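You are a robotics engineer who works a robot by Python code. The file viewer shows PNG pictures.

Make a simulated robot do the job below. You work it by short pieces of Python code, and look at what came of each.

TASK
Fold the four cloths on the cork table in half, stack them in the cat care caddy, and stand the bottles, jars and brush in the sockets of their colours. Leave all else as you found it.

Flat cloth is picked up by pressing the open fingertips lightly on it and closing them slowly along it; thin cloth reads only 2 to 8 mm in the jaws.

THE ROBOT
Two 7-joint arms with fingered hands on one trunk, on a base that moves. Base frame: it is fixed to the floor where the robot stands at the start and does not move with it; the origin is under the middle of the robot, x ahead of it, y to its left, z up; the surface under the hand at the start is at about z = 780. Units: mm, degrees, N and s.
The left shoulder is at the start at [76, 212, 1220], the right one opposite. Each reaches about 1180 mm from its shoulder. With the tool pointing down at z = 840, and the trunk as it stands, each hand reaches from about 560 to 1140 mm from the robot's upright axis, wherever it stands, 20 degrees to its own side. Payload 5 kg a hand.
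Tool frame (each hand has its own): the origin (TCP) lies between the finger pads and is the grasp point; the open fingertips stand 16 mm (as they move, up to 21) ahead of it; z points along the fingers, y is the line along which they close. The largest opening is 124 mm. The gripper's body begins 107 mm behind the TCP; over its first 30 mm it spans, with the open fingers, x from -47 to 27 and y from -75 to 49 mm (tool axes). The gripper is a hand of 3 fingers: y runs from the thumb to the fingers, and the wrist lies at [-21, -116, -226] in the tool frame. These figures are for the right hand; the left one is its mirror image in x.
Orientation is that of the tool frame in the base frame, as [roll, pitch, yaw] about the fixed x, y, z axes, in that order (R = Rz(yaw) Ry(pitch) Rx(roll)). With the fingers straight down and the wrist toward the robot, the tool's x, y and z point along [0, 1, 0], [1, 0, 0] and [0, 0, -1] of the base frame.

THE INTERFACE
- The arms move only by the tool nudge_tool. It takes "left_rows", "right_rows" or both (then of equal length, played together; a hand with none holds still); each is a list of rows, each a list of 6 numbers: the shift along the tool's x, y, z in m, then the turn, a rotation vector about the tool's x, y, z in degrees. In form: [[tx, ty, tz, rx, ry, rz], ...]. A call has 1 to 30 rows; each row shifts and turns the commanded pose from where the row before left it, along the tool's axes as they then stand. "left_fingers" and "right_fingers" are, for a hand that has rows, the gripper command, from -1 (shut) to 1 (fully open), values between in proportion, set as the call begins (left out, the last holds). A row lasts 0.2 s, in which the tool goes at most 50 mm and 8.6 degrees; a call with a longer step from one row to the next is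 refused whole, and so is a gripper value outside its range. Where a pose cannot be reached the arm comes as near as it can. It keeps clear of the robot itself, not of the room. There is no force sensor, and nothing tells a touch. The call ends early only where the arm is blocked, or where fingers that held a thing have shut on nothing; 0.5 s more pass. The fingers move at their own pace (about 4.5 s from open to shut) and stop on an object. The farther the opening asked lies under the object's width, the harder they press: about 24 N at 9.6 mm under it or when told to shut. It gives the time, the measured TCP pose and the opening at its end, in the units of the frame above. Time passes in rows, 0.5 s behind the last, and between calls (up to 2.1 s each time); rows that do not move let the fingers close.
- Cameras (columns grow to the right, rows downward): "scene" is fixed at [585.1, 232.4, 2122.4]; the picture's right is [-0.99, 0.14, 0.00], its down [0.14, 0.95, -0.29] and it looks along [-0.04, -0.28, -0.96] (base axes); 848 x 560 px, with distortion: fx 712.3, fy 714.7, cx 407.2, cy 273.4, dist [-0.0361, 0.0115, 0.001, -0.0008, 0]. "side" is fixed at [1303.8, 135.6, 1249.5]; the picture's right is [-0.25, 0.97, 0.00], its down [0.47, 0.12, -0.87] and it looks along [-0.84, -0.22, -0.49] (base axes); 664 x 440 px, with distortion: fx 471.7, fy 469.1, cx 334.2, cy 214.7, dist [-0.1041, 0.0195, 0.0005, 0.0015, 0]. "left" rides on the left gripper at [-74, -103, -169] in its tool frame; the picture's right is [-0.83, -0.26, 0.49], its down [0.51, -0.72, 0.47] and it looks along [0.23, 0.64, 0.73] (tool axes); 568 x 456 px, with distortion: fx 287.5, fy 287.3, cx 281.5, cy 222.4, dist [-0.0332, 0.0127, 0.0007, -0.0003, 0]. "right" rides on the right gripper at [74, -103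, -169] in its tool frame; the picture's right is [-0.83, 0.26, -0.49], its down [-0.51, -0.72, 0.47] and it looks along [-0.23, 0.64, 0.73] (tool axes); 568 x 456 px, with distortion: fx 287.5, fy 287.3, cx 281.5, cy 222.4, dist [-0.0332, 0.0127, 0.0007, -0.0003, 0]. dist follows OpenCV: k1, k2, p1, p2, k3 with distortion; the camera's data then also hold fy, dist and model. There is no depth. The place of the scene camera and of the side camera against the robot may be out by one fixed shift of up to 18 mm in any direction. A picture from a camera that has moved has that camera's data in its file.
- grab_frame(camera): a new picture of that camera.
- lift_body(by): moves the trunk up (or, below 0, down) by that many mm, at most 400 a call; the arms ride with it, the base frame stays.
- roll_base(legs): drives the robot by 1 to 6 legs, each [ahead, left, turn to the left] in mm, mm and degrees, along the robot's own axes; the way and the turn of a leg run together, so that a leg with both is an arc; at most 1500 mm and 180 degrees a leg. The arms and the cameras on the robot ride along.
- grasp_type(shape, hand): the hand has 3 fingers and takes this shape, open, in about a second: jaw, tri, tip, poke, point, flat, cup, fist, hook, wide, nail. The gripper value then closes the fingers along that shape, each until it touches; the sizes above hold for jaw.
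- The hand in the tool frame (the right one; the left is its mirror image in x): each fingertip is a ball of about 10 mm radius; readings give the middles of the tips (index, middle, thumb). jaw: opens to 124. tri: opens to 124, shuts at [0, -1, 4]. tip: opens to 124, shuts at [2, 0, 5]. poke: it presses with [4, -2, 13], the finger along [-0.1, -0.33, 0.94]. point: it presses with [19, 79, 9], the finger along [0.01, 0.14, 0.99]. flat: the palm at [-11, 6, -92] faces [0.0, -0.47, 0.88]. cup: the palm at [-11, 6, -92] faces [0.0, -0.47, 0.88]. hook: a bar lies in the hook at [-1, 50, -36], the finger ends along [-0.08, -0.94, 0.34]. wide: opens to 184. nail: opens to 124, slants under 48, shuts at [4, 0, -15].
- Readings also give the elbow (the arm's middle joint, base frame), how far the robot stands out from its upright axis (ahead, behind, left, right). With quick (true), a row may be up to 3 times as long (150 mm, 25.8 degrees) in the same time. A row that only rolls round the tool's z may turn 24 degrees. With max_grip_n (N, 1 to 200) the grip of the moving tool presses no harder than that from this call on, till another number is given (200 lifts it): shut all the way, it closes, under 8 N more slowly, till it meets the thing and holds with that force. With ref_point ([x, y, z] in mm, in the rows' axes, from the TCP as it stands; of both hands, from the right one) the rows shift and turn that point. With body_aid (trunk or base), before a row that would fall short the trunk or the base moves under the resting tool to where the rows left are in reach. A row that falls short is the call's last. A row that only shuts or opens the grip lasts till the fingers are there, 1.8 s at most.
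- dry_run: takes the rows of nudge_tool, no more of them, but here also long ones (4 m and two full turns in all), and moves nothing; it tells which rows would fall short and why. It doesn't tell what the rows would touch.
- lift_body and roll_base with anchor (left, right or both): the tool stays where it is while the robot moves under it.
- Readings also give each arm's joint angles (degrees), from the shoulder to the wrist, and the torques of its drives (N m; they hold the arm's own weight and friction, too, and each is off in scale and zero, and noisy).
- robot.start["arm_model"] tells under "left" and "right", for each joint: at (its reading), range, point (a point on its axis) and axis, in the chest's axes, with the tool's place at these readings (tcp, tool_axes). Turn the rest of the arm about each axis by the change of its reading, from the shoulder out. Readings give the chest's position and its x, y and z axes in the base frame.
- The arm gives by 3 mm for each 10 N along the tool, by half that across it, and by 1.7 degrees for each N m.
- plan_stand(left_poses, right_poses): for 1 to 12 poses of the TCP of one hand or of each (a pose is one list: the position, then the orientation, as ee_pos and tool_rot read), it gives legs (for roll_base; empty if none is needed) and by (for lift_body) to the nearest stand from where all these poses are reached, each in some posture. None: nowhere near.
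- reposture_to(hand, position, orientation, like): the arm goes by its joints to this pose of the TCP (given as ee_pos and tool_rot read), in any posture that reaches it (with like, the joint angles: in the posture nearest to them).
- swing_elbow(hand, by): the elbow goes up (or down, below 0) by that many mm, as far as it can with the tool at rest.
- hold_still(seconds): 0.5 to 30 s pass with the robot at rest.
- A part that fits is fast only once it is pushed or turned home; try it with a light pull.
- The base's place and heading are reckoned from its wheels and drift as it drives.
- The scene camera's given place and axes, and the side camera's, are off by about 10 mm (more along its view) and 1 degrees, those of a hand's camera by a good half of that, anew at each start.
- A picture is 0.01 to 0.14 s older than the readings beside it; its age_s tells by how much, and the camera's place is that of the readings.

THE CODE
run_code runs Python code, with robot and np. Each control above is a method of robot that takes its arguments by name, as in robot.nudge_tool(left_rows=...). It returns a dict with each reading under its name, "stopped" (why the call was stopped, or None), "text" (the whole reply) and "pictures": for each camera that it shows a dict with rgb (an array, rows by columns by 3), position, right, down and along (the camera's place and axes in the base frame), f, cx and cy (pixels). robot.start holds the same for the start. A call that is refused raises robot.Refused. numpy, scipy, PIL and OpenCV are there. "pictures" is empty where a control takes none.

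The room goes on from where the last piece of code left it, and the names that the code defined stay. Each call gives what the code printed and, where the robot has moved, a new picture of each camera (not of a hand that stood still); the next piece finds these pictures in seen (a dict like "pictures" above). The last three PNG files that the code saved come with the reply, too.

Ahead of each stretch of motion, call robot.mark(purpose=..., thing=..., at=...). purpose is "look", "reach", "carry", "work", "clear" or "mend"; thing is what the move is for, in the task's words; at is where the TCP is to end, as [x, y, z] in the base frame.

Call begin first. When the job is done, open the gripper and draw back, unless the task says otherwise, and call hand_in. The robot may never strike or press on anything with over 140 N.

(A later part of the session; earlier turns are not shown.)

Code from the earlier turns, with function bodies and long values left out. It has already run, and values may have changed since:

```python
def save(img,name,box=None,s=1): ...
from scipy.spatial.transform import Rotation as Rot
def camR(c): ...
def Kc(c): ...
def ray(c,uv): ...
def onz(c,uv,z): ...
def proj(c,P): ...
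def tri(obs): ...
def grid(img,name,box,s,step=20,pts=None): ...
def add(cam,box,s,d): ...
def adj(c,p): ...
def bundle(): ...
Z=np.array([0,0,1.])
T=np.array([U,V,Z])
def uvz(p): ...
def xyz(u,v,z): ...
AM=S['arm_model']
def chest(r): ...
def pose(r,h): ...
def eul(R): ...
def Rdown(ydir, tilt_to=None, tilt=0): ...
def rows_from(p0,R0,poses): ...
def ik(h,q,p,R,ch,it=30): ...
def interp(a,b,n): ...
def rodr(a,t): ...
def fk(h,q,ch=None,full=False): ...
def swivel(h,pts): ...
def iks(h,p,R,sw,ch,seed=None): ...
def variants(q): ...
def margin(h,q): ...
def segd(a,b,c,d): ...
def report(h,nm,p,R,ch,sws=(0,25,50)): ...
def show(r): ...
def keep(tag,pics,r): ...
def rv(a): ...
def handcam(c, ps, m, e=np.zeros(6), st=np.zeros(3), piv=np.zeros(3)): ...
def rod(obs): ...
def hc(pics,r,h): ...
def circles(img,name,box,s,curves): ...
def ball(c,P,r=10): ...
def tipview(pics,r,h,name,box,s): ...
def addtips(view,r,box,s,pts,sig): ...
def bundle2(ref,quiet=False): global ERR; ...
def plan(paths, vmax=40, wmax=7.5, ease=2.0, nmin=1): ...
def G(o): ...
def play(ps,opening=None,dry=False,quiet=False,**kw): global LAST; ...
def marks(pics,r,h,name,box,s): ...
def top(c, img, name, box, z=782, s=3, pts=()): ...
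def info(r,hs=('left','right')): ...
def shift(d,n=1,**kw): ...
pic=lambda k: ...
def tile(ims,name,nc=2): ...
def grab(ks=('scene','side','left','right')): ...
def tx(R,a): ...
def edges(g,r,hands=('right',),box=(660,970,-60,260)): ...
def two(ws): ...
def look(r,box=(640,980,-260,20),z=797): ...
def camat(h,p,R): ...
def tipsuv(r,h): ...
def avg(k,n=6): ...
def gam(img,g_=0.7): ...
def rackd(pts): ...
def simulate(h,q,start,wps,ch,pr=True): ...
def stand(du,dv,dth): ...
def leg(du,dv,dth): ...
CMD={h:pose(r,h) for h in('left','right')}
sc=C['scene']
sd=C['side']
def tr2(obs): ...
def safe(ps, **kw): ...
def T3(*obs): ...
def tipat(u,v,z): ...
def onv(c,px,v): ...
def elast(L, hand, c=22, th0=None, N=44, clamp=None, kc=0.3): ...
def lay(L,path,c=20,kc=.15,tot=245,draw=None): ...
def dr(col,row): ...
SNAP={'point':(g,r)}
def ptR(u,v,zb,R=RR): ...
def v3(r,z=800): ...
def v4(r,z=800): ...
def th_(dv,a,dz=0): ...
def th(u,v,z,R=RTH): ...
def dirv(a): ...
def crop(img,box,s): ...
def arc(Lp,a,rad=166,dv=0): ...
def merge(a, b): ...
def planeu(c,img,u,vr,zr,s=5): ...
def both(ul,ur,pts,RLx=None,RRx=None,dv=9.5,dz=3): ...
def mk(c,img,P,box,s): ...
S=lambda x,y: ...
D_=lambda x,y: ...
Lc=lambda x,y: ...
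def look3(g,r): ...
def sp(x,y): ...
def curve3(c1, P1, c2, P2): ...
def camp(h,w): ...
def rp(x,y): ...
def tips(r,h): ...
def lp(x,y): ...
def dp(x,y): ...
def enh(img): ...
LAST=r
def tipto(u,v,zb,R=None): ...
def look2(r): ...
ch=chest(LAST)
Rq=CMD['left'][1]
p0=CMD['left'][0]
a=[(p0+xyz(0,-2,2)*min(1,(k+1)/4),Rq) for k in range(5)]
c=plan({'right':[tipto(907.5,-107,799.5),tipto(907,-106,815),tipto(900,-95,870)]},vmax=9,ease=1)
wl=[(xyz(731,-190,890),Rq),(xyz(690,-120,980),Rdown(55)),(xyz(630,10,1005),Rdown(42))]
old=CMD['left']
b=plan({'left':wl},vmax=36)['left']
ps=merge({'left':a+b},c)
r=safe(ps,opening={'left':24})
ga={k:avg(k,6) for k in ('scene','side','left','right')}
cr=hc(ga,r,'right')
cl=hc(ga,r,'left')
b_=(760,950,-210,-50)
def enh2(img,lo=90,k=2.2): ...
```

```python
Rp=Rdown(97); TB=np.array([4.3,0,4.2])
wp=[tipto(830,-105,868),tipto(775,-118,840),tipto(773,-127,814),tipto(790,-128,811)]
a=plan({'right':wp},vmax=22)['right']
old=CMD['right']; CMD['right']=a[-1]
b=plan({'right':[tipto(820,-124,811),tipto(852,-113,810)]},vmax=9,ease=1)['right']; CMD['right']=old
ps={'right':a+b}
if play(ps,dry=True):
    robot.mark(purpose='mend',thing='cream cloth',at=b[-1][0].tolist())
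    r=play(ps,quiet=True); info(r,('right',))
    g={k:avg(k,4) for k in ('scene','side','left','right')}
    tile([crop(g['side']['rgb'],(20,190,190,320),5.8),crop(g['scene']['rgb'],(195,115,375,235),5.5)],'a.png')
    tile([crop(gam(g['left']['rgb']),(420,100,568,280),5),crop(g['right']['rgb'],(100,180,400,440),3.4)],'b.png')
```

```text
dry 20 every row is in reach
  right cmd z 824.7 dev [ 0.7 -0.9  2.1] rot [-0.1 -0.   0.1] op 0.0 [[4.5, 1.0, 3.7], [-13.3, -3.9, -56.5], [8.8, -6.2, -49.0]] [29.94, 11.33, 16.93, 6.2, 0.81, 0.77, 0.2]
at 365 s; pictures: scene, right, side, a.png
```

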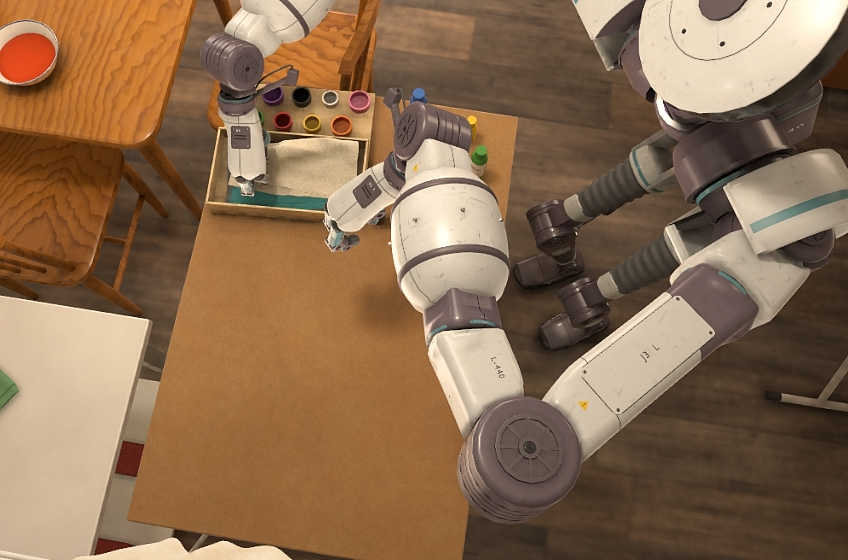

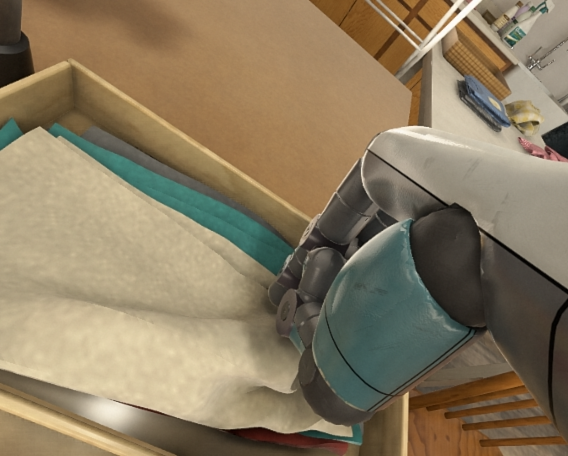

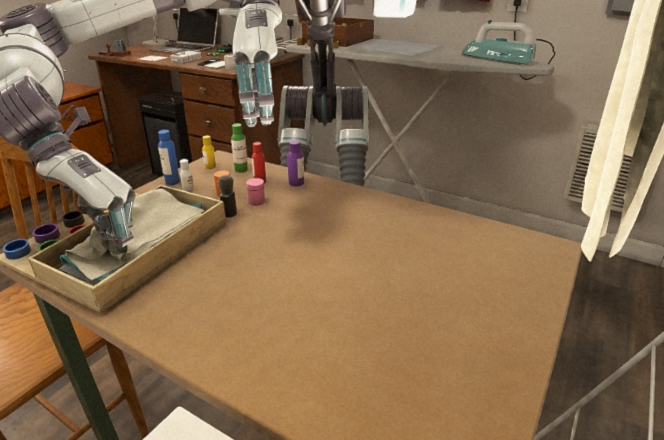

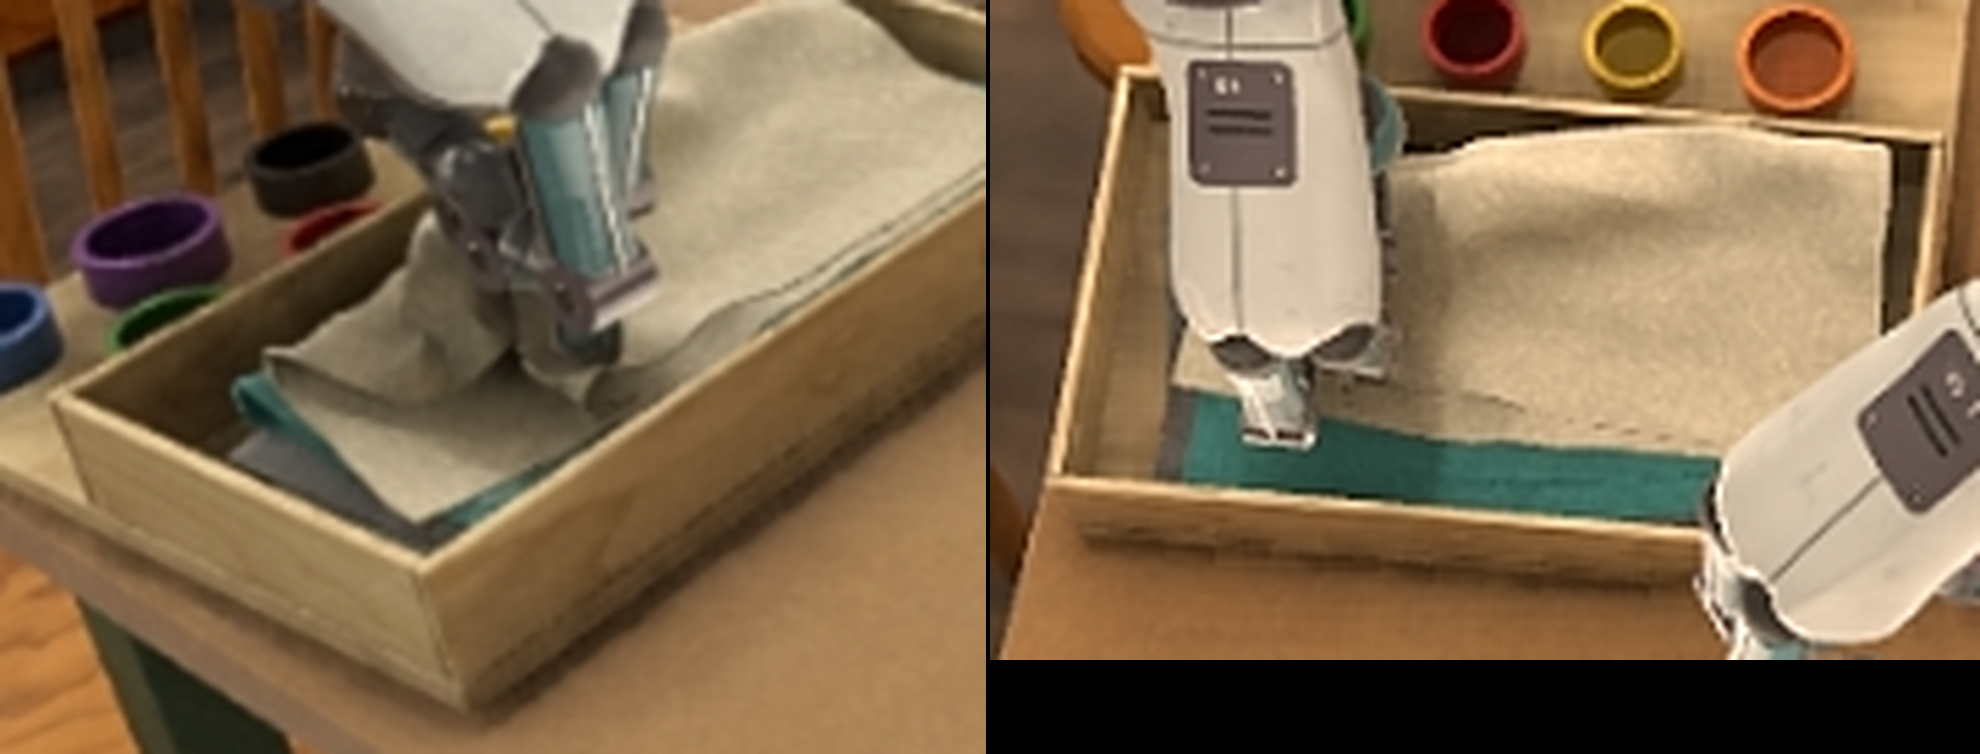

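```python
g={k:avg(k,10) for k in ('scene','side','left','right')}
tile([crop(enh2(g['side']['rgb'],30,1.6),(55,215,160,295),9.4),crop(enh2(gam(g['left']['rgb']),60,1.6),(440,120,568,240),7)],'d.png')
save(g['right']['rgb'],'e.png',(140,200,400,456),5)
```

```text
at 365 s; pictures: d.png, e.png
```

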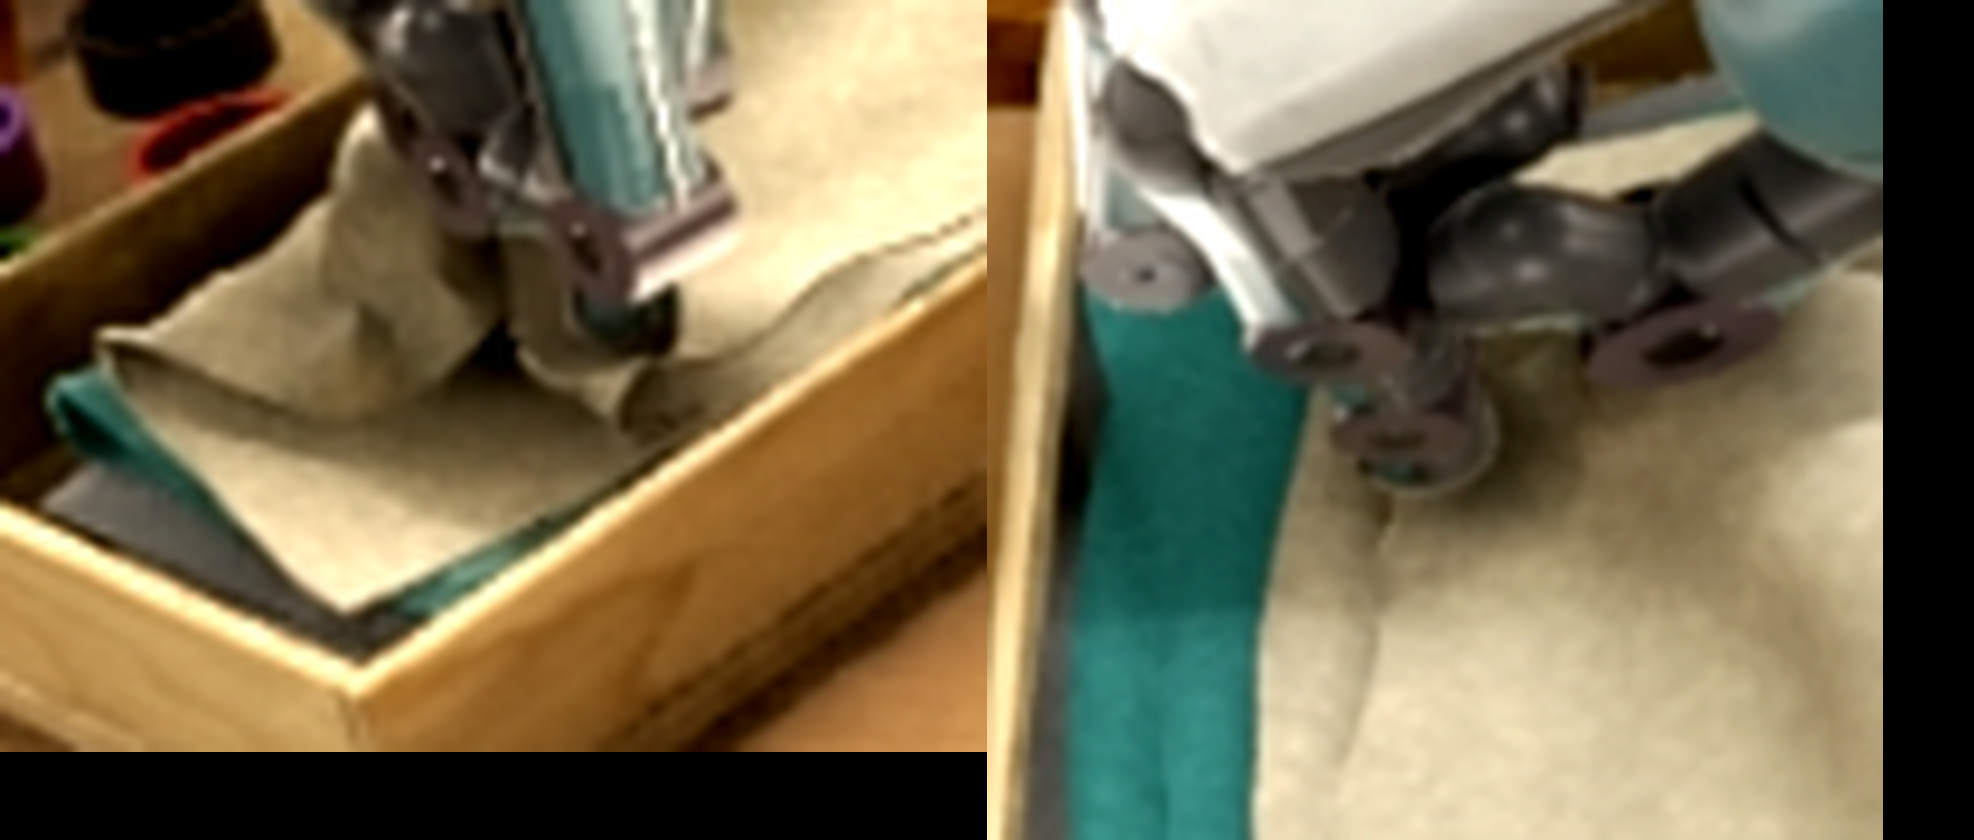

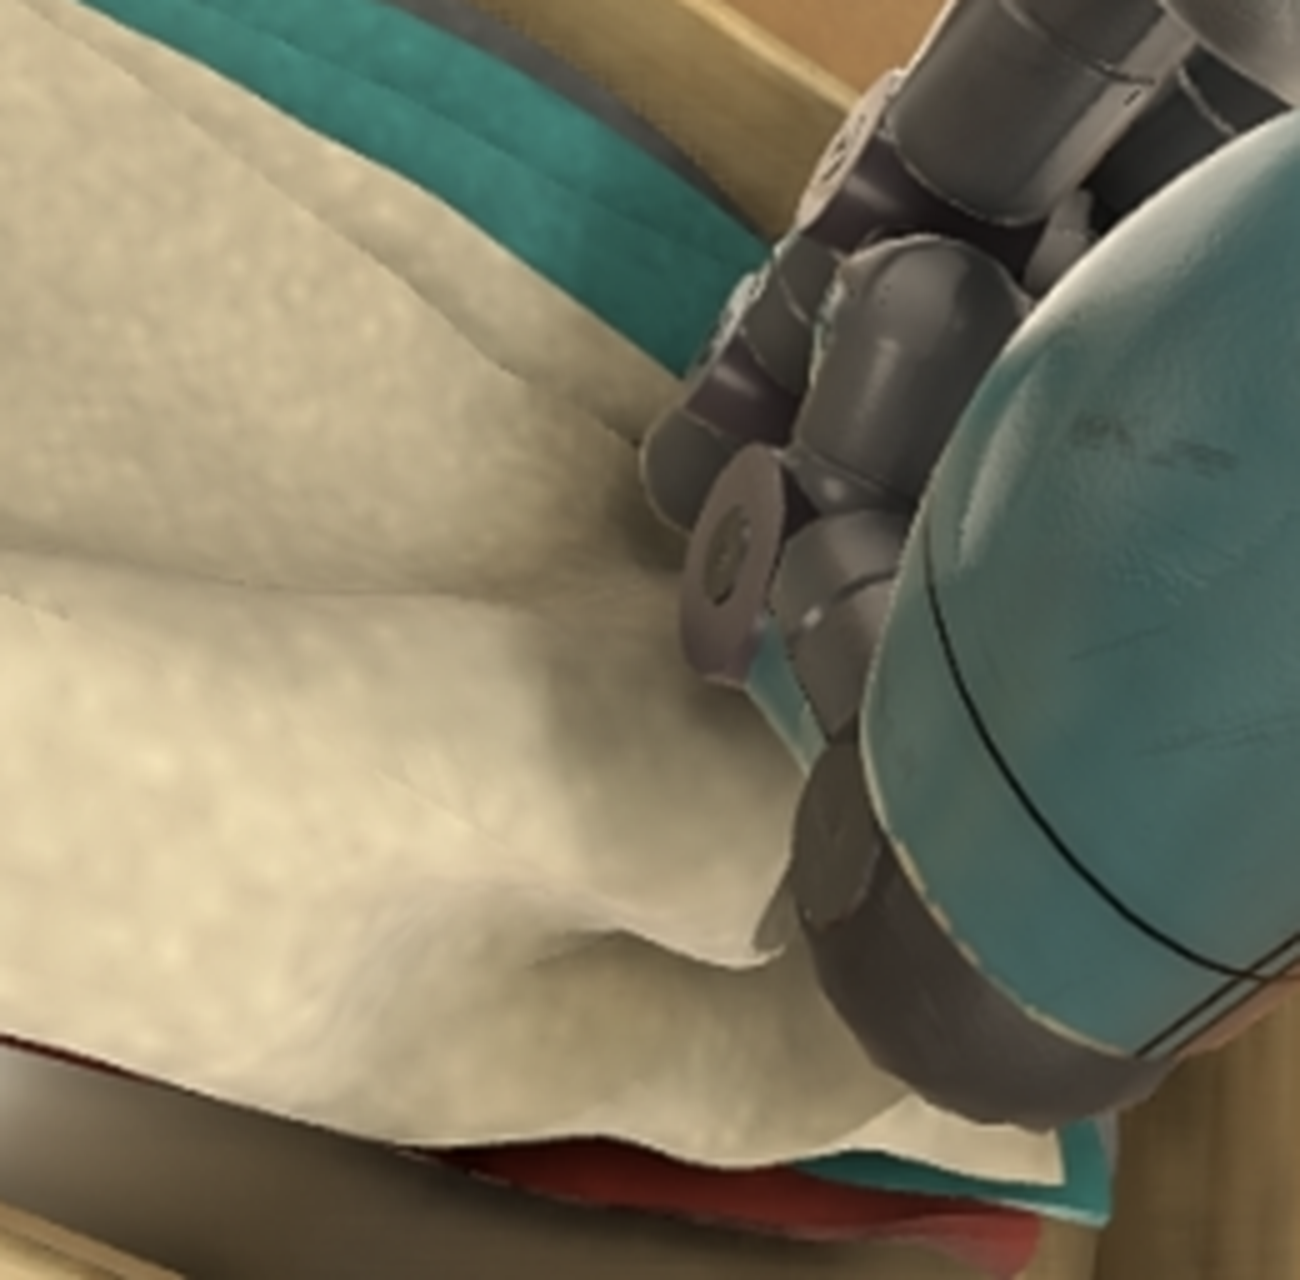

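```python
ps=plan({'right':[tipto(866,-120,807),tipto(890,-119,805.5),tipto(912,-112,804.5)]},vmax=9,ease=1)
robot.mark(purpose='mend',thing='cream cloth',at=ps['right'][-1][0].tolist())
r=play(ps,quiet=True); info(r,('right',))
g={k:avg(k,8) for k in ('scene','side','left','right')}
tile([crop(enh2(g['side']['rgb'],30,1.6),(55,215,160,295),9.4),crop(enh2(gam(g['left']['rgb']),60,1.6),(440,100,568,220),7)],'d.png')
save(g['right']['rgb'],'e.png',(100,160,400,456),4)
```

```text
right cmd z 819.2 dev [0.2 0.2 2.2] rot [-0.2 -0.1  0.1] op 0.0 [[4.5, 1.0, 3.7], [-13.3, -3.9, -56.5], [8.8, -6.2, -49.0]] [32.49, 11.38, 16.05, 6.03, 0.89, 0.64, 0.22]
at 367 s; pictures: scene, right, side, d.png, e.png
```

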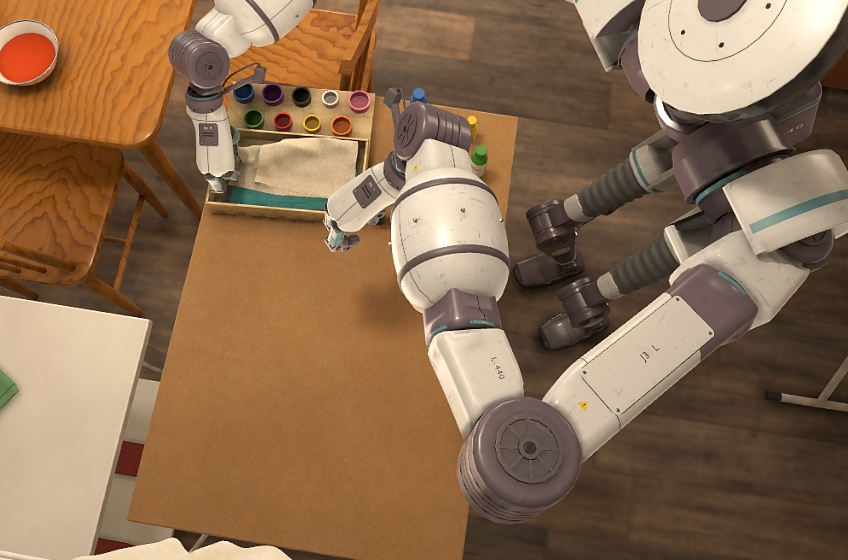

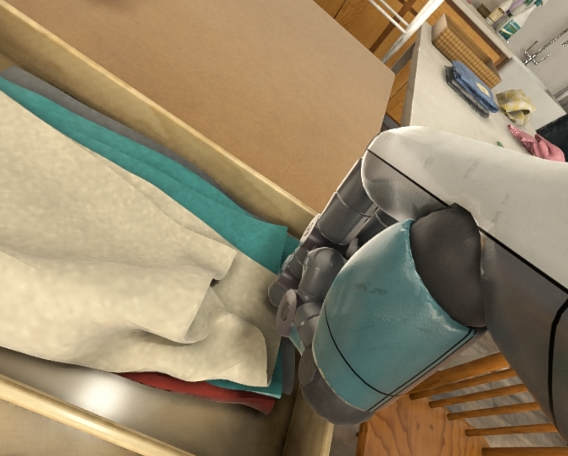

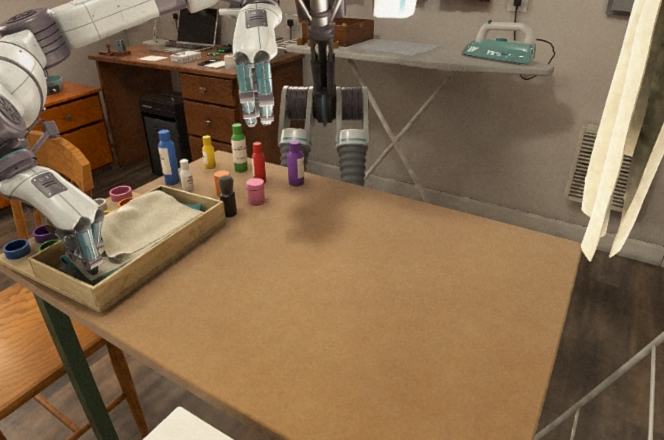

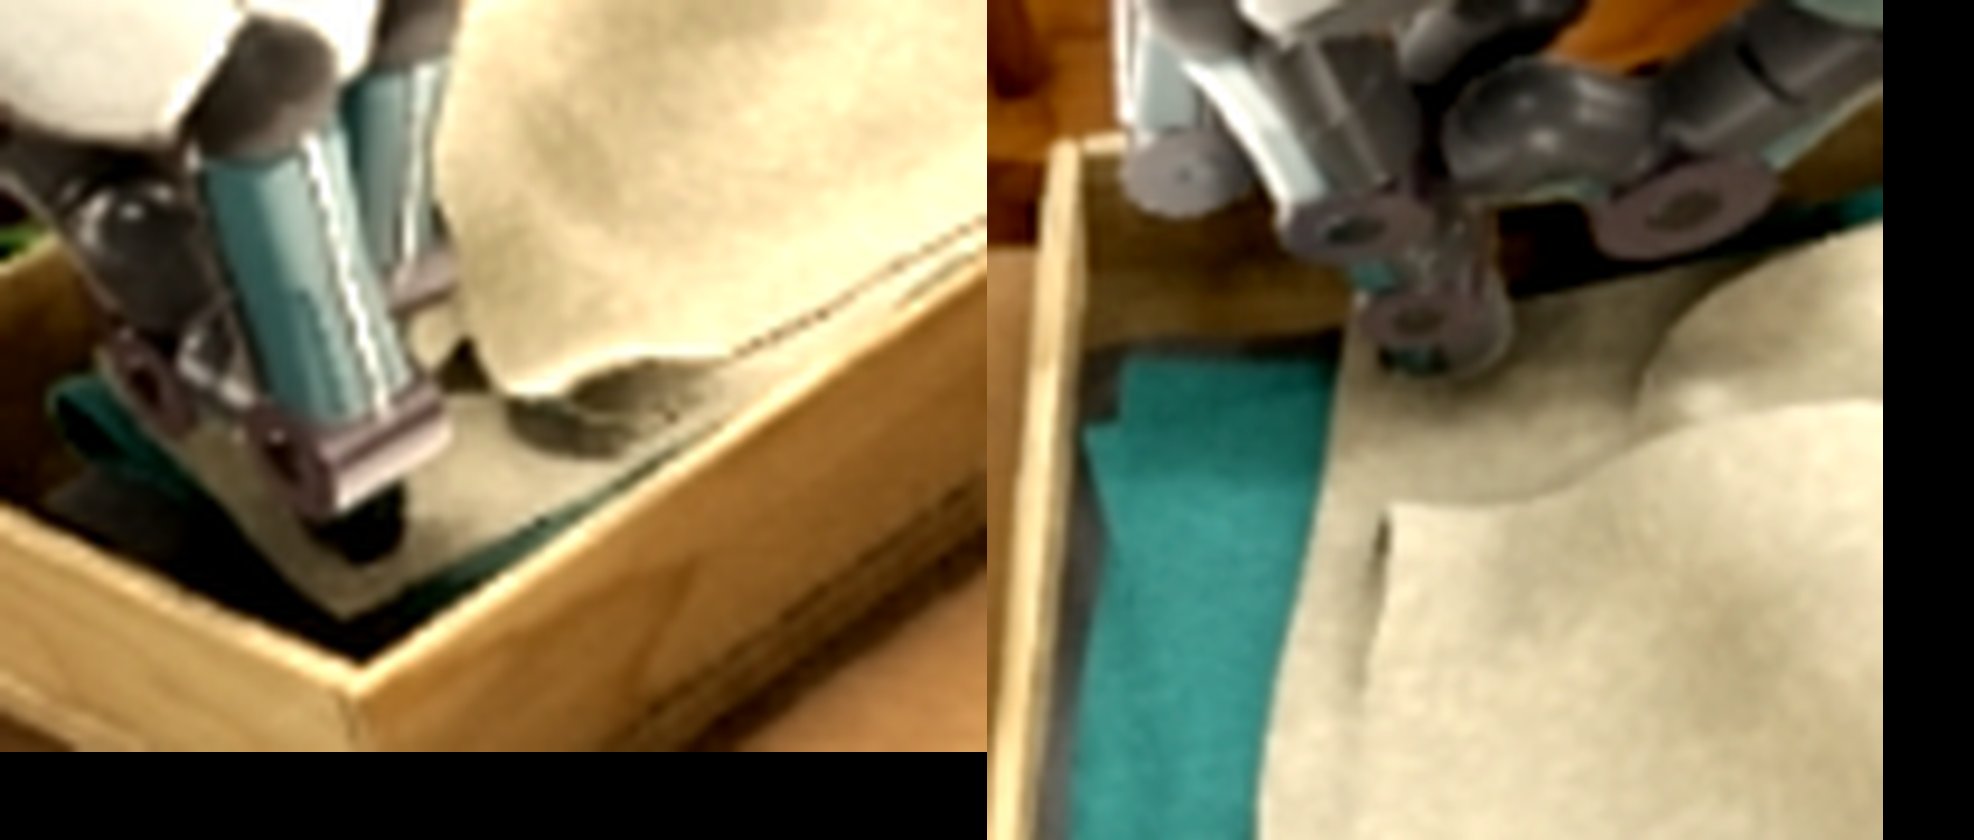

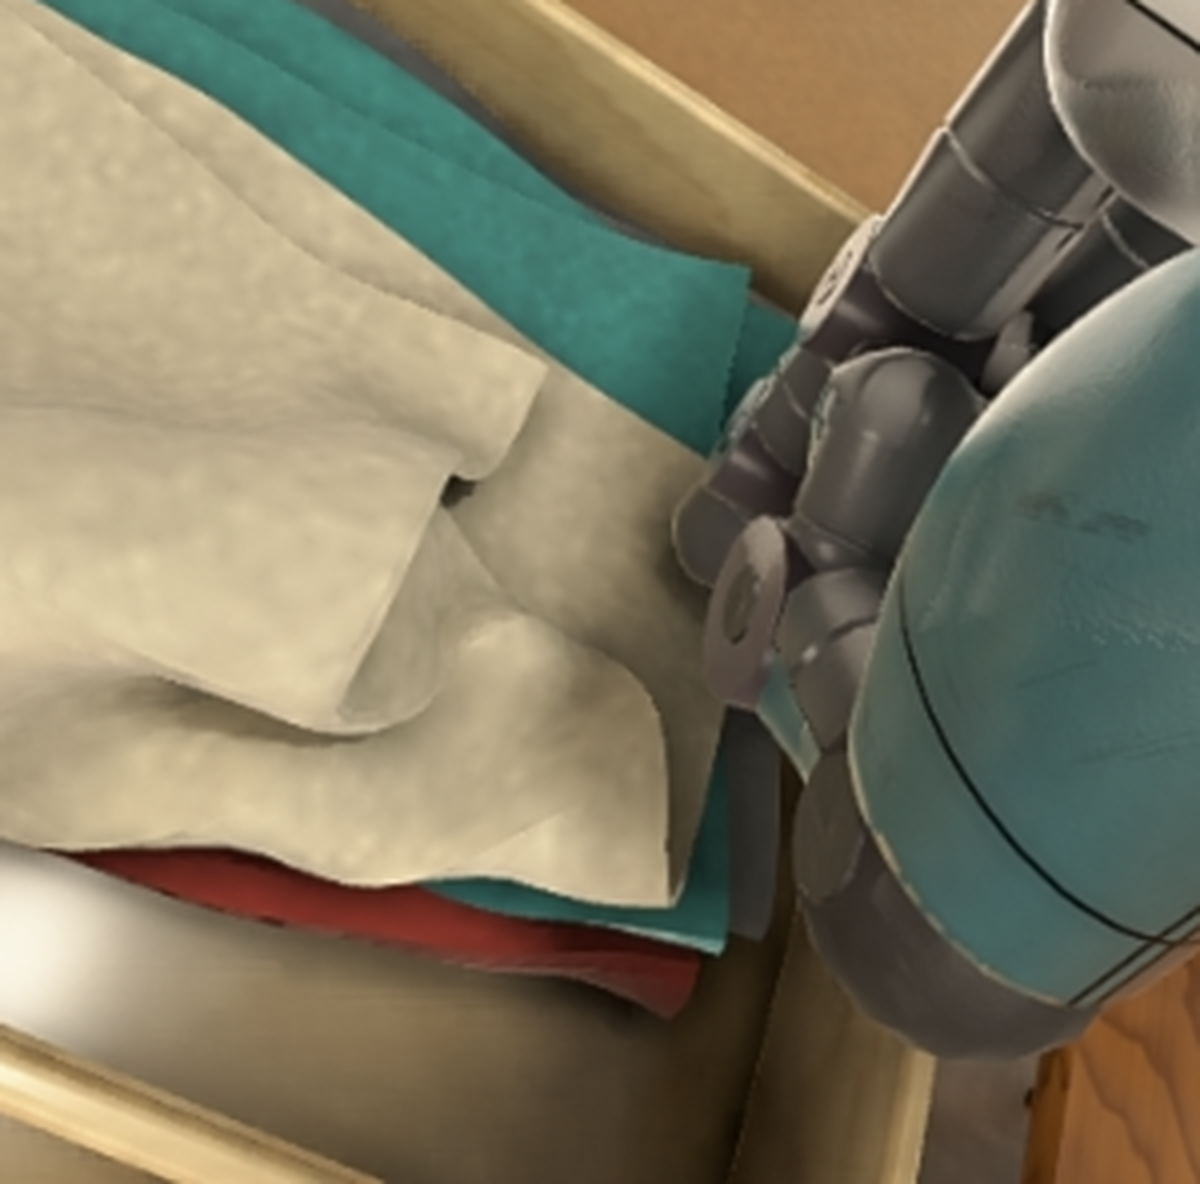

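```python
SNAP['tuck0']=(g,r)
robot.mark(purpose='mend',thing='cream cloth',at=xyz(925,-130,905).tolist())
ps=plan({'right':[tipto(913,-110,830),(xyz(925,-130,905),tx(Rdown(97),-8))]},vmax=18)
r=play(ps,quiet=True)
r=robot.grasp_type(shape='jaw',hand='right'); LAST=r
ga={k:avg(k,8) for k in ('scene','side','left','right')}; SNAP['tuck1']=(ga,r)
cr=hc(ga,r,'right'); cl=hc(ga,r,'left')
info(r,('right',))
tile([crop(enh2(ga['side']['rgb'],30,1.6),(55,205,160,295),9.4),crop(enh2(gam(ga['left']['rgb']),60,1.6),(440,100,568,220),7)],'d.png')
save(ga['right']['rgb'],'e.png',(40,220,340,456),5)
save(ga['scene']['rgb'],'f.png',(195,115,375,235),8)
```

```text
right cmd z 905.0 dev [ 0.4 -0.3  1.7] rot [-0.3  0.2  0.1] op 112.9 [[8.0, 69.4, 4.3], [-15.0, 62.6, 4.6], [1.0, -67.8, 3.2]] [32.03, 12.23, 16.99, 5.51, 1.24, 0.62, 0.22]
at 375 s; pictures: scene, right, side, d.png, e.png, f.png
```

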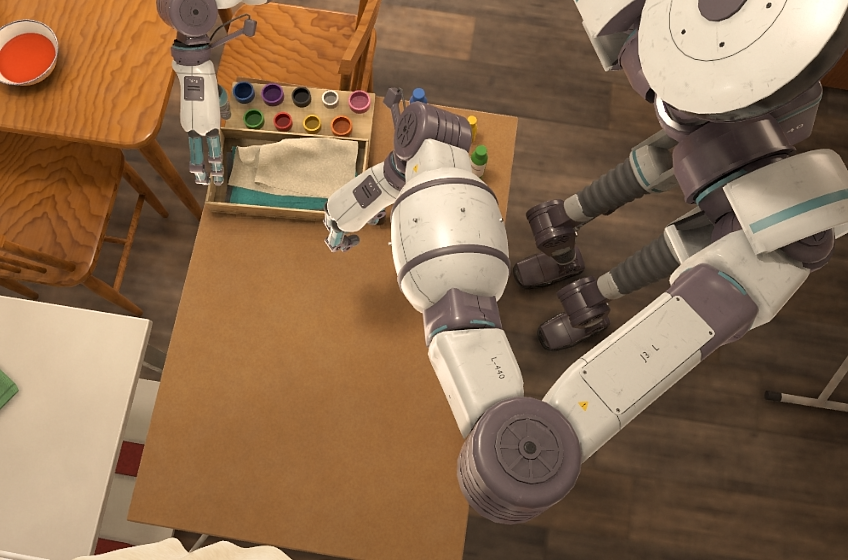

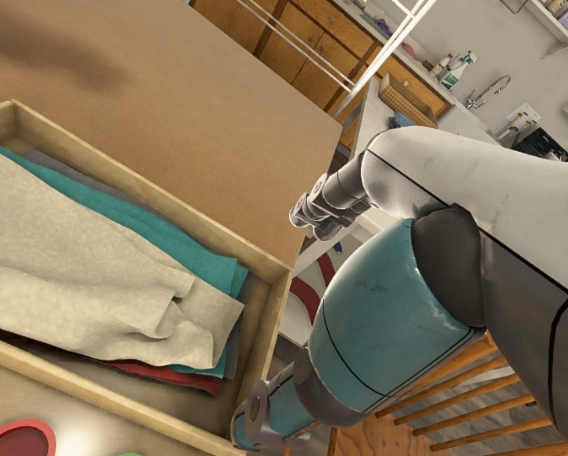

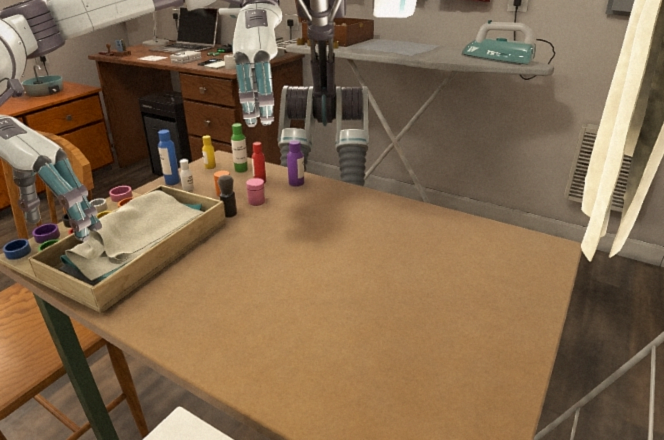

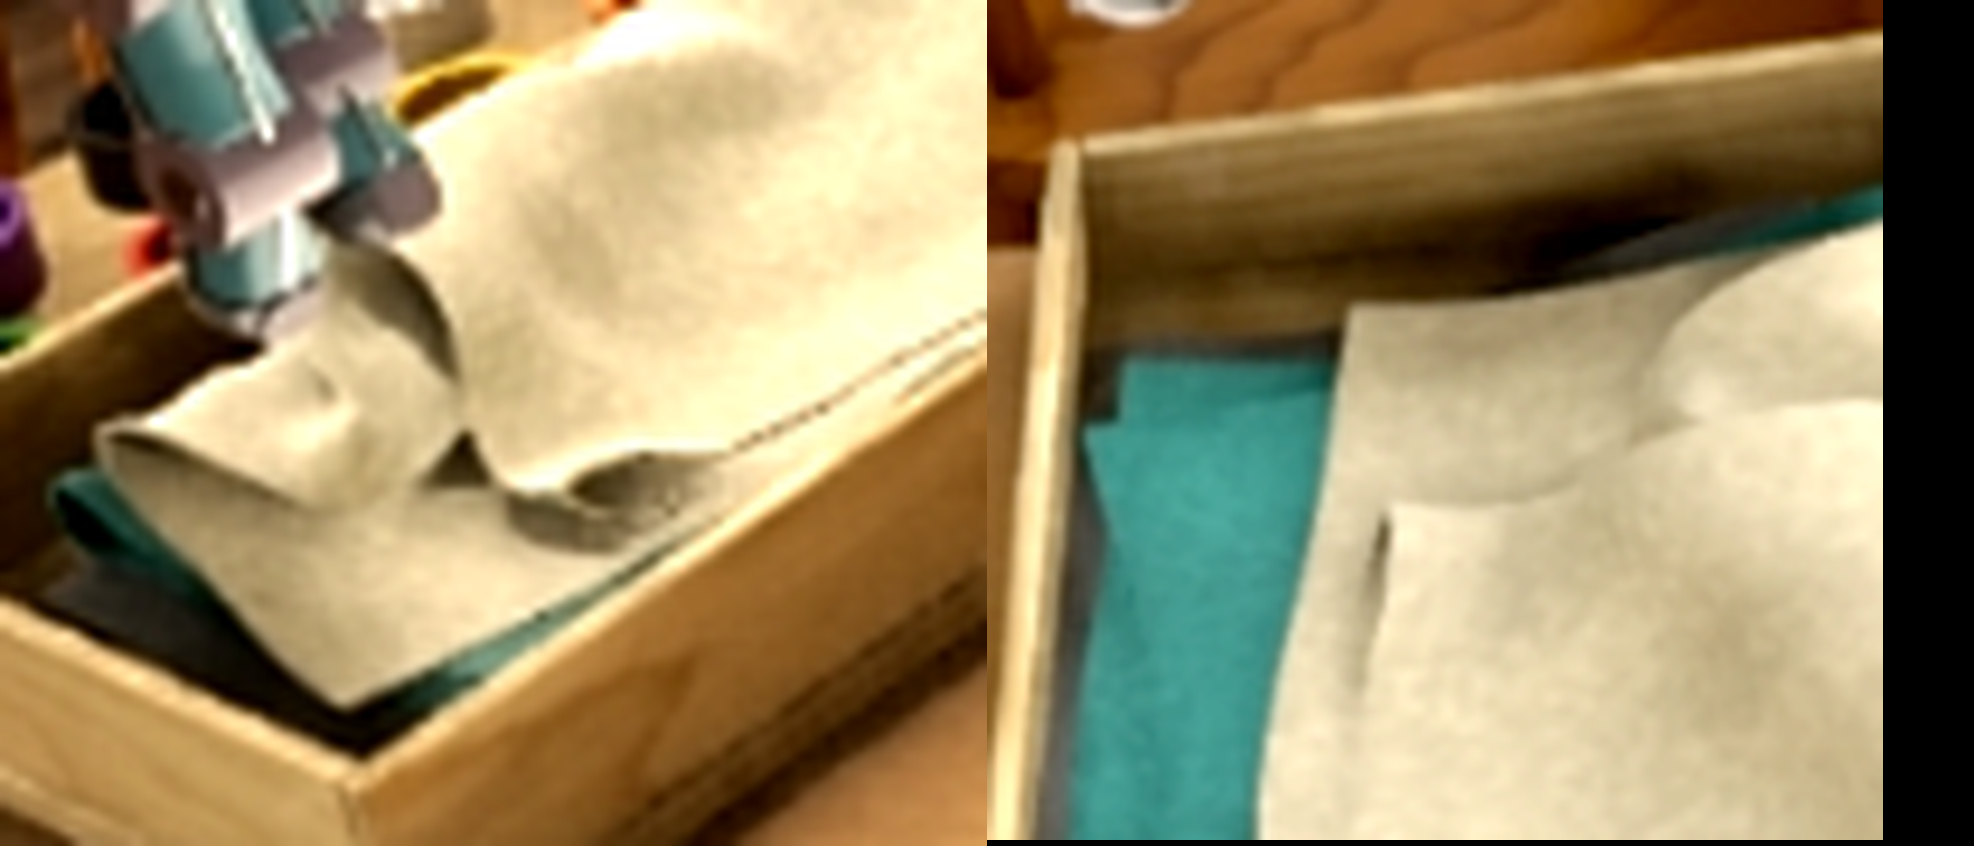

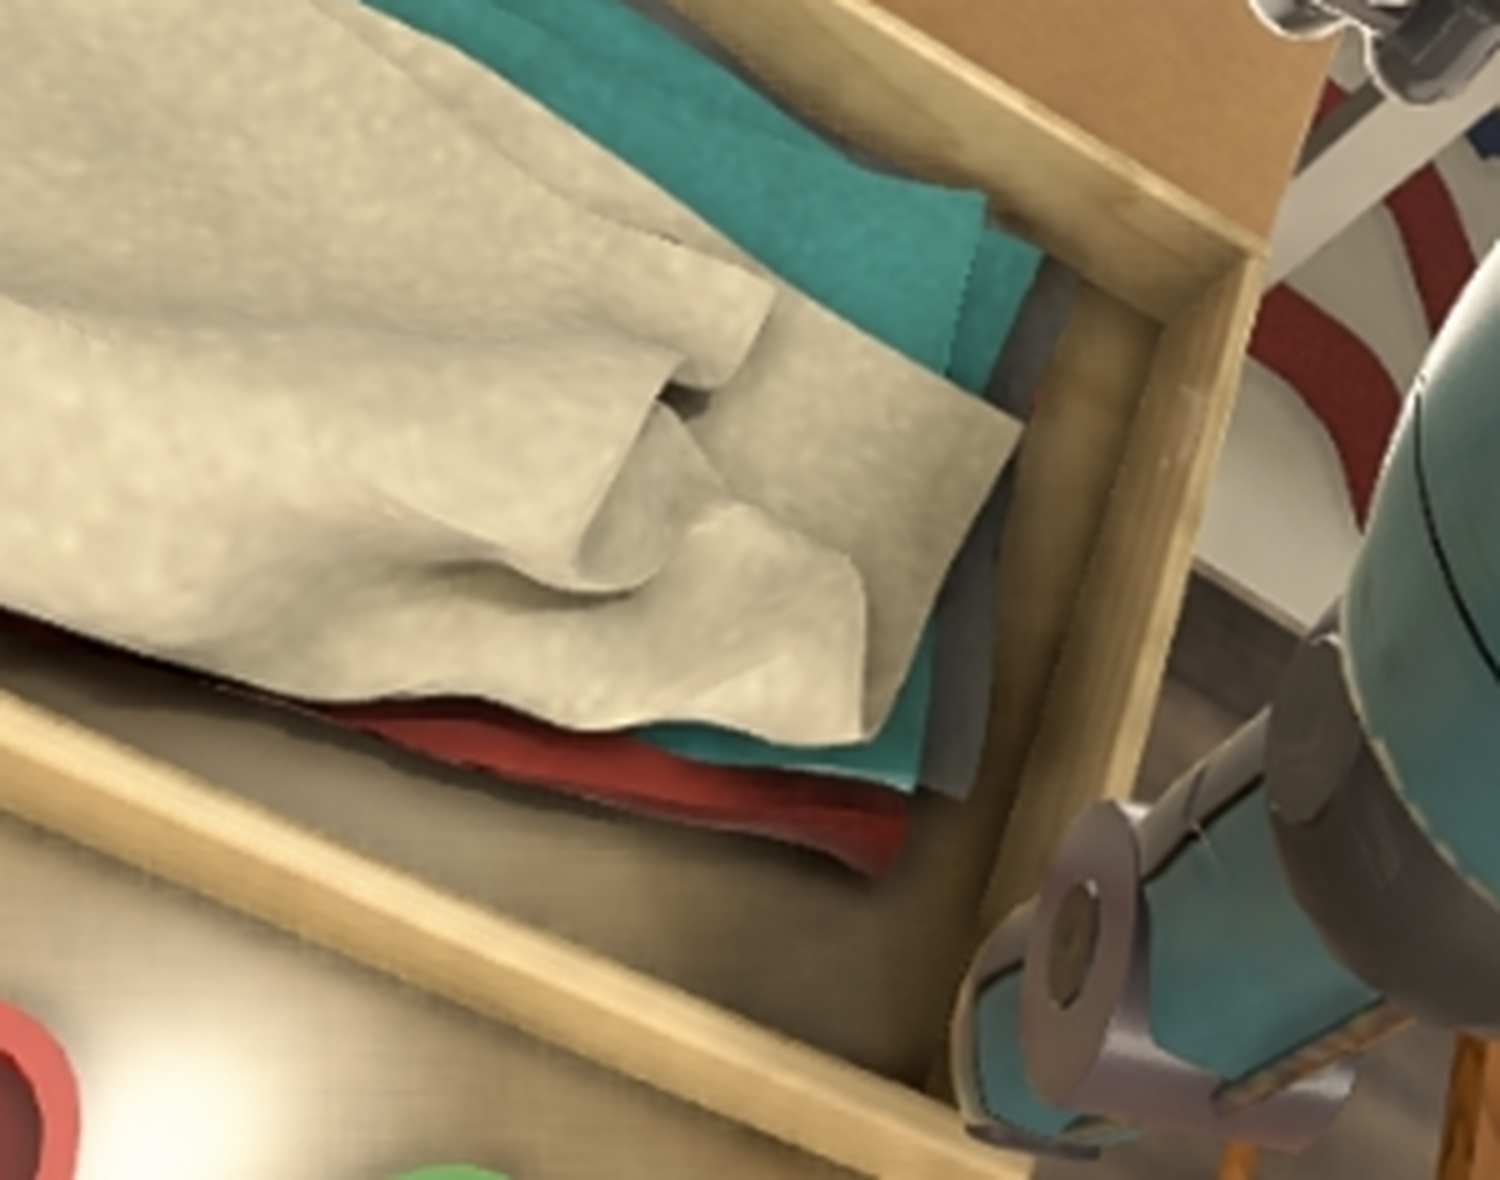

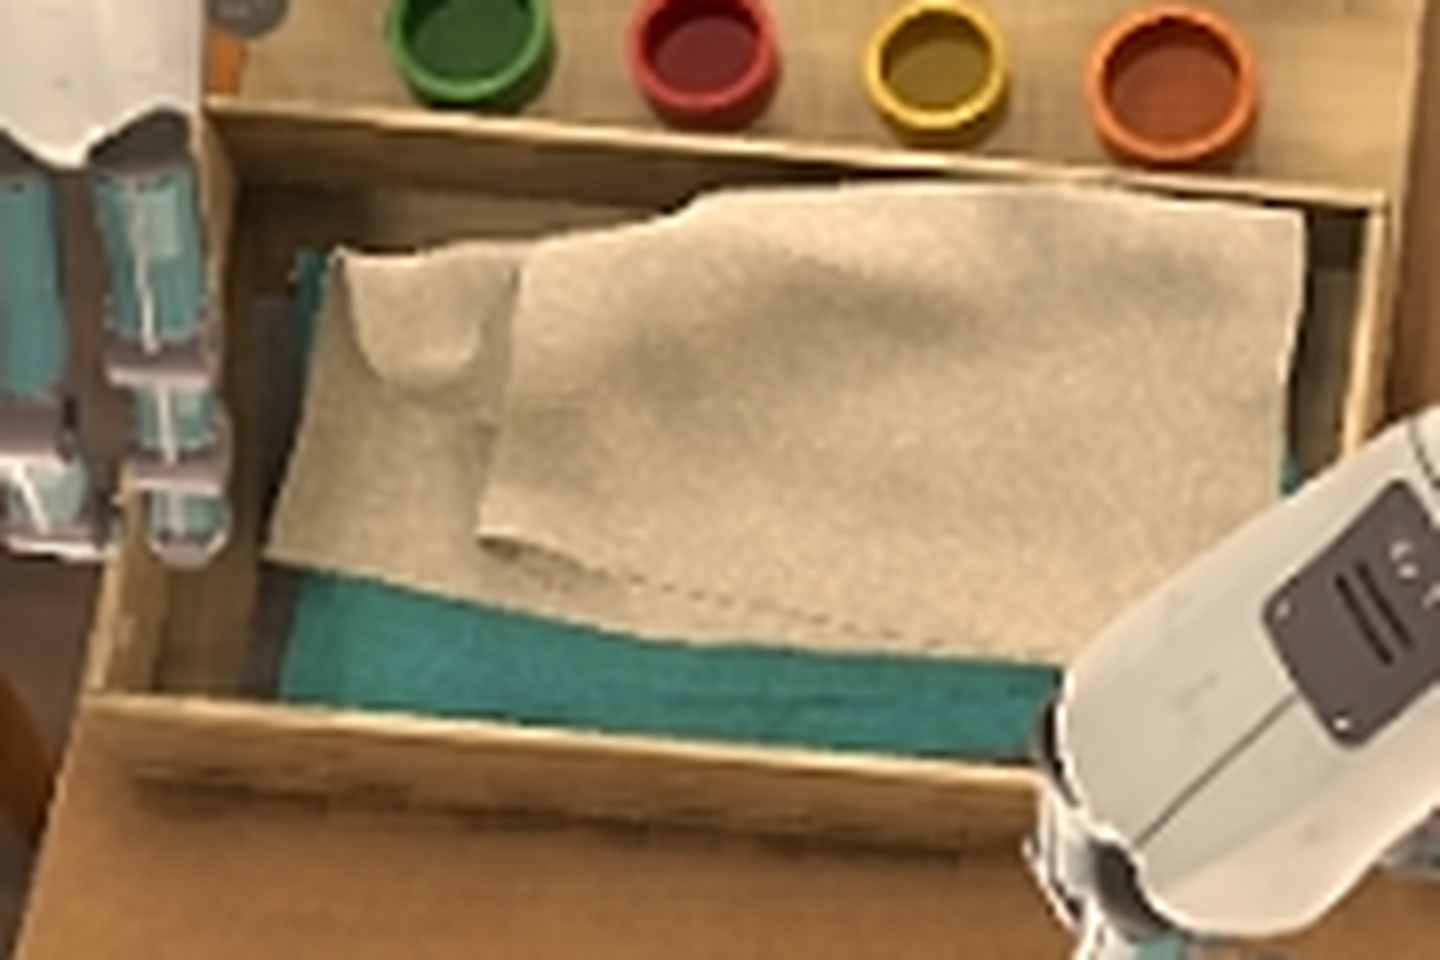

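```python
g0,r0=SNAP['tuck0']; c0=hc(g0,r0,'right')
def px(box,s): return lambda x,y:(box[0]+(x+.5)/s-.5,box[1]+(y+.5)/s-.5)
n_=px((40,220),5); o_=px((100,160),4); d_=px((55,205),9.4); s_=px((195,115),8)
print('A',T3((cr,n_(775,290)),(c0,o_(545,368)),(sd,d_(510,492)),(sc,s_(478,535))))
print('B beak',T3((cr,n_(580,585)),(c0,o_(345,722)),(sc,s_(520,250))))
print('C bump',T3((cr,n_(735,505)),(c0,o_(510,615)),(sd,d_(345,415))))
print('D edge',T3((cr,n_(855,560)),(c0,o_(640,675))),T3((cr,n_(855,560)),(sd,d_(310,495))),T3((cr,n_(855,560)),(sc,s_(385,378))))
print('E crease end',T3((cr,n_(868,738)),(c0,o_(675,903)),(sd,d_(100,430)),(sc,s_(338,248))))
print('F',T3((cr,n_(683,358)),(c0,o_(452,478))))
print('gap',T3((cr,n_(690,403)),(c0,o_(458,492)),(sd,d_(458,468))))
print('bottom corner',T3((cr,n_(1022,428)),(sd,d_(343,708)),(sc,s_(265,555))))
print('teal crease end',T3((cr,n_(915,788)),(c0,o_(722,950)),(sd,d_(52,490))))
```

```text
A (array([ 873.1, -106.3,  818.2]), [2.1, 2.0, 6.5, 2.9])
B beak (array([ 871.5, -170.3,  840.6]), [1.2, 0.7, 1.0])
C bump (array([ 885.1, -144.1,  825.5]), [0.4, 0.8, 0.7])
D edge (array([ 907.1, -137.7,  817.5]), [0.3, 0.3]) (array([ 903.5, -137.1,  820.2]), [3.6, 3.6]) (array([ 903.7, -140.1,  821.8]), [2.8, 2.8])
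E crease end (array([ 917.5, -166.2,  833.5]), [0.9, 0.4, 0.6, 1.4])
F (array([ 865.6, -146.5,  857.7]), [1.3, 1.3])
gap (array([ 872.5, -129.2,  814. ]), [1.8, 1.8, 3.5])
bottom corner (array([924.5, -94.8, 807.7]), [0.9, 0.7, 1.2])
teal crease end (array([ 929.1, -165.9,  827. ]), [0.4, 0.2, 0.2])
at 375 s; pictures: none, as the robot has not moved
```

```python
print(AM['left']['range'])
FD=np.array([-0.01,0.14,0.99]); FD/=np.linalg.norm(FD); FT=np.array([-19,79,0.])
def Rfinger(az,sl,roll):
    d=T.T@np.array([np.cos(np.radians(az))*np.cos(np.radians(sl)),np.sin(np.radians(az))*np.cos(np.radians(sl)),-np.sin(np.radians(sl))])
    dn=-Z-d*(d@-Z); dn/=np.linalg.norm(dn)   # back of the finger faces down at roll 0
    b=np.array([0,1.,0]); b=b-FD*(b@FD); b/=np.linalg.norm(b)
    R=np.c_[d,dn,np.cross(d,dn)]@np.c_[FD,b,np.cross(FD,b)].T
    return Rot.from_rotvec(d*np.radians(roll)).as_matrix()@R
SPH=[(FT-FD*s,13 if s>15 else 10) for s in (0,22,40,55,80,105)]+[(np.array(p,float),rr) for p,rr in [((15,45,-45),14),((15,15,-35),13),((15,45,-100),15),((-15,-25,-38),13),((-15,-55,-70),22),((30,30,-125),20),((-15,30,-125),20),((25,-55,-130),25),((-74,-103,-169),25),((21,-116,-226),60)]]
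def clr(p,R):
    m=1e9
    for c,rr in SPH[1:]:
        q=uvz(p+R@c); vw=-68+0.074*(q[0]-660)
        dv=max(vw-q[1],q[1]-vw-7,0); dz=max(q[2]-830,0)
        m=min(m,np.hypot(dv,dz)-rr,q[2]-781-rr)
    return m
ch=chest(LAST)
for az in (-85,-70,-55):
  for roll in (0,25,45,65,-25):
    R=Rfinger(az,36,roll); p=xyz(855,-112,814)-R@FT; p2=xyz(935,-112,835)-R@FT
    q=np.array(LAST['left_joint angles']);cur=CMD['left'];em=0;dm=1e9
    for w in [(p+np.array([0,0,70]),R),(p,R),(p2,R)]:
        for pp,RR_ in interp(cur,w,14): q,ep,er,pts=ik('left',q,pp,RR_,ch); em=max(em,ep); dm=min(dm,rackd(pts))
        cur=w
    print(az,roll,'clear %.0f'%clr(p,R),'err %.0f'%em,q.round(),'rack %.0f'%dm,'y',uvz(R[:,1]).round(2),'cam',uvz(camp('left',(p,R))).round(),'turn %.0f'%np.degrees(Rot.from_matrix(R@CMD['left'][1].T).magnitude()))
```

```text
[[-66.0, 170.0], [-23.0, 147.0], [-147.0, 147.0], [2.0, 144.0], [-164.0, 164.0], [-115.0, 115.0], [-172.0, 172.0]]
-85 0 clear 8 err 0 [105.  -2. -82.  59.  95. -76. 124.] rack 163 y [-0.   0.5 -0.9] cam [ 906.  -44. 1054.] turn 80
-85 25 clear 8 err 0 [103.   7. -84.  75.  86. -63. 111.] rack 159 y [ 0.4  0.5 -0.8] cam [ 835.  -55. 1061.] turn 66
-85 45 clear 5 err 0 [101.  13. -87.  82.  81. -51.  98.] rack 157 y [ 0.7  0.4 -0.7] cam [ 779.  -52. 1049.] turn 60
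-85 65 clear -6 err 0 [101.  16. -91.  85.  82. -36.  79.] rack 154 y [ 0.9  0.2 -0.4] cam [ 730.  -36. 1022.] turn 59
-85 -25 clear 8 err 0 [108. -14. -82.  31. 105. -89. 130.] rack 167 y [-0.5  0.4 -0.8] cam [ 965.  -16. 1022.] turn 97
-70 0 clear 10 err 0 [104.   0. -81.  66.  88. -72. 143.] rack 164 y [-0.2  0.4 -0.9] cam [ 887.  -33. 1054.] turn 89
-70 25 clear 10 err 0 [102.   7. -84.  81.  75. -62. 134.] rack 161 y [ 0.2  0.5 -0.8] cam [ 821.  -63. 1061.] turn 72
-70 45 clear 10 err 0 [101.  12. -88.  88.  64. -51. 126.] rack 158 y [ 0.6  0.5 -0.7] cam [ 766.  -73. 1049.] turn 62
-70 65 clear 6 err 0 [101.  16. -93.  92.  54. -38. 117.] rack 156 y [ 0.8  0.4 -0.4] cam [ 715.  -71. 1022.] turn 57
-70 -25 clear 10 err 0 [106.  -8. -79.  46. 101. -81. 150.] rack 167 y [-0.5  0.2 -0.8] cam [ 936.    9. 1022.] turn 109
-55 0 clear 13 err 0 [102.   1. -80.  71.  79. -70. 163.] rack 164 y [-0.3  0.4 -0.9] cam [ 865.  -27. 1054.] turn 100
-55 25 clear 13 err 0 [101.   5. -84.  83.  63. -64. 156.] rack 162 y [ 0.1  0.6 -0.8] cam [ 810.  -73. 1061.] turn 81
-55 45 clear 13 err 0 [100.   9. -88.  91.  49. -58. 149.] rack 160 y [ 0.4  0.7 -0.7] cam [ 759.  -98. 1049.] turn 68
-55 65 clear 13 err 0 [ 99.  12. -93.  95.  35. -50. 142.] rack 159 y [ 0.7  0.6 -0.4] cam [ 709. -109. 1022.] turn 59
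-55 -25 clear 13 err 0 [ 115.   -3. -100.   56.  118.  -62.  166.] rack 166 y [-0.6  0.1 -0.8] cam [ 902.   26. 1022.] turn 121
at 375 s; pictures: none, as the robot has not moved
```

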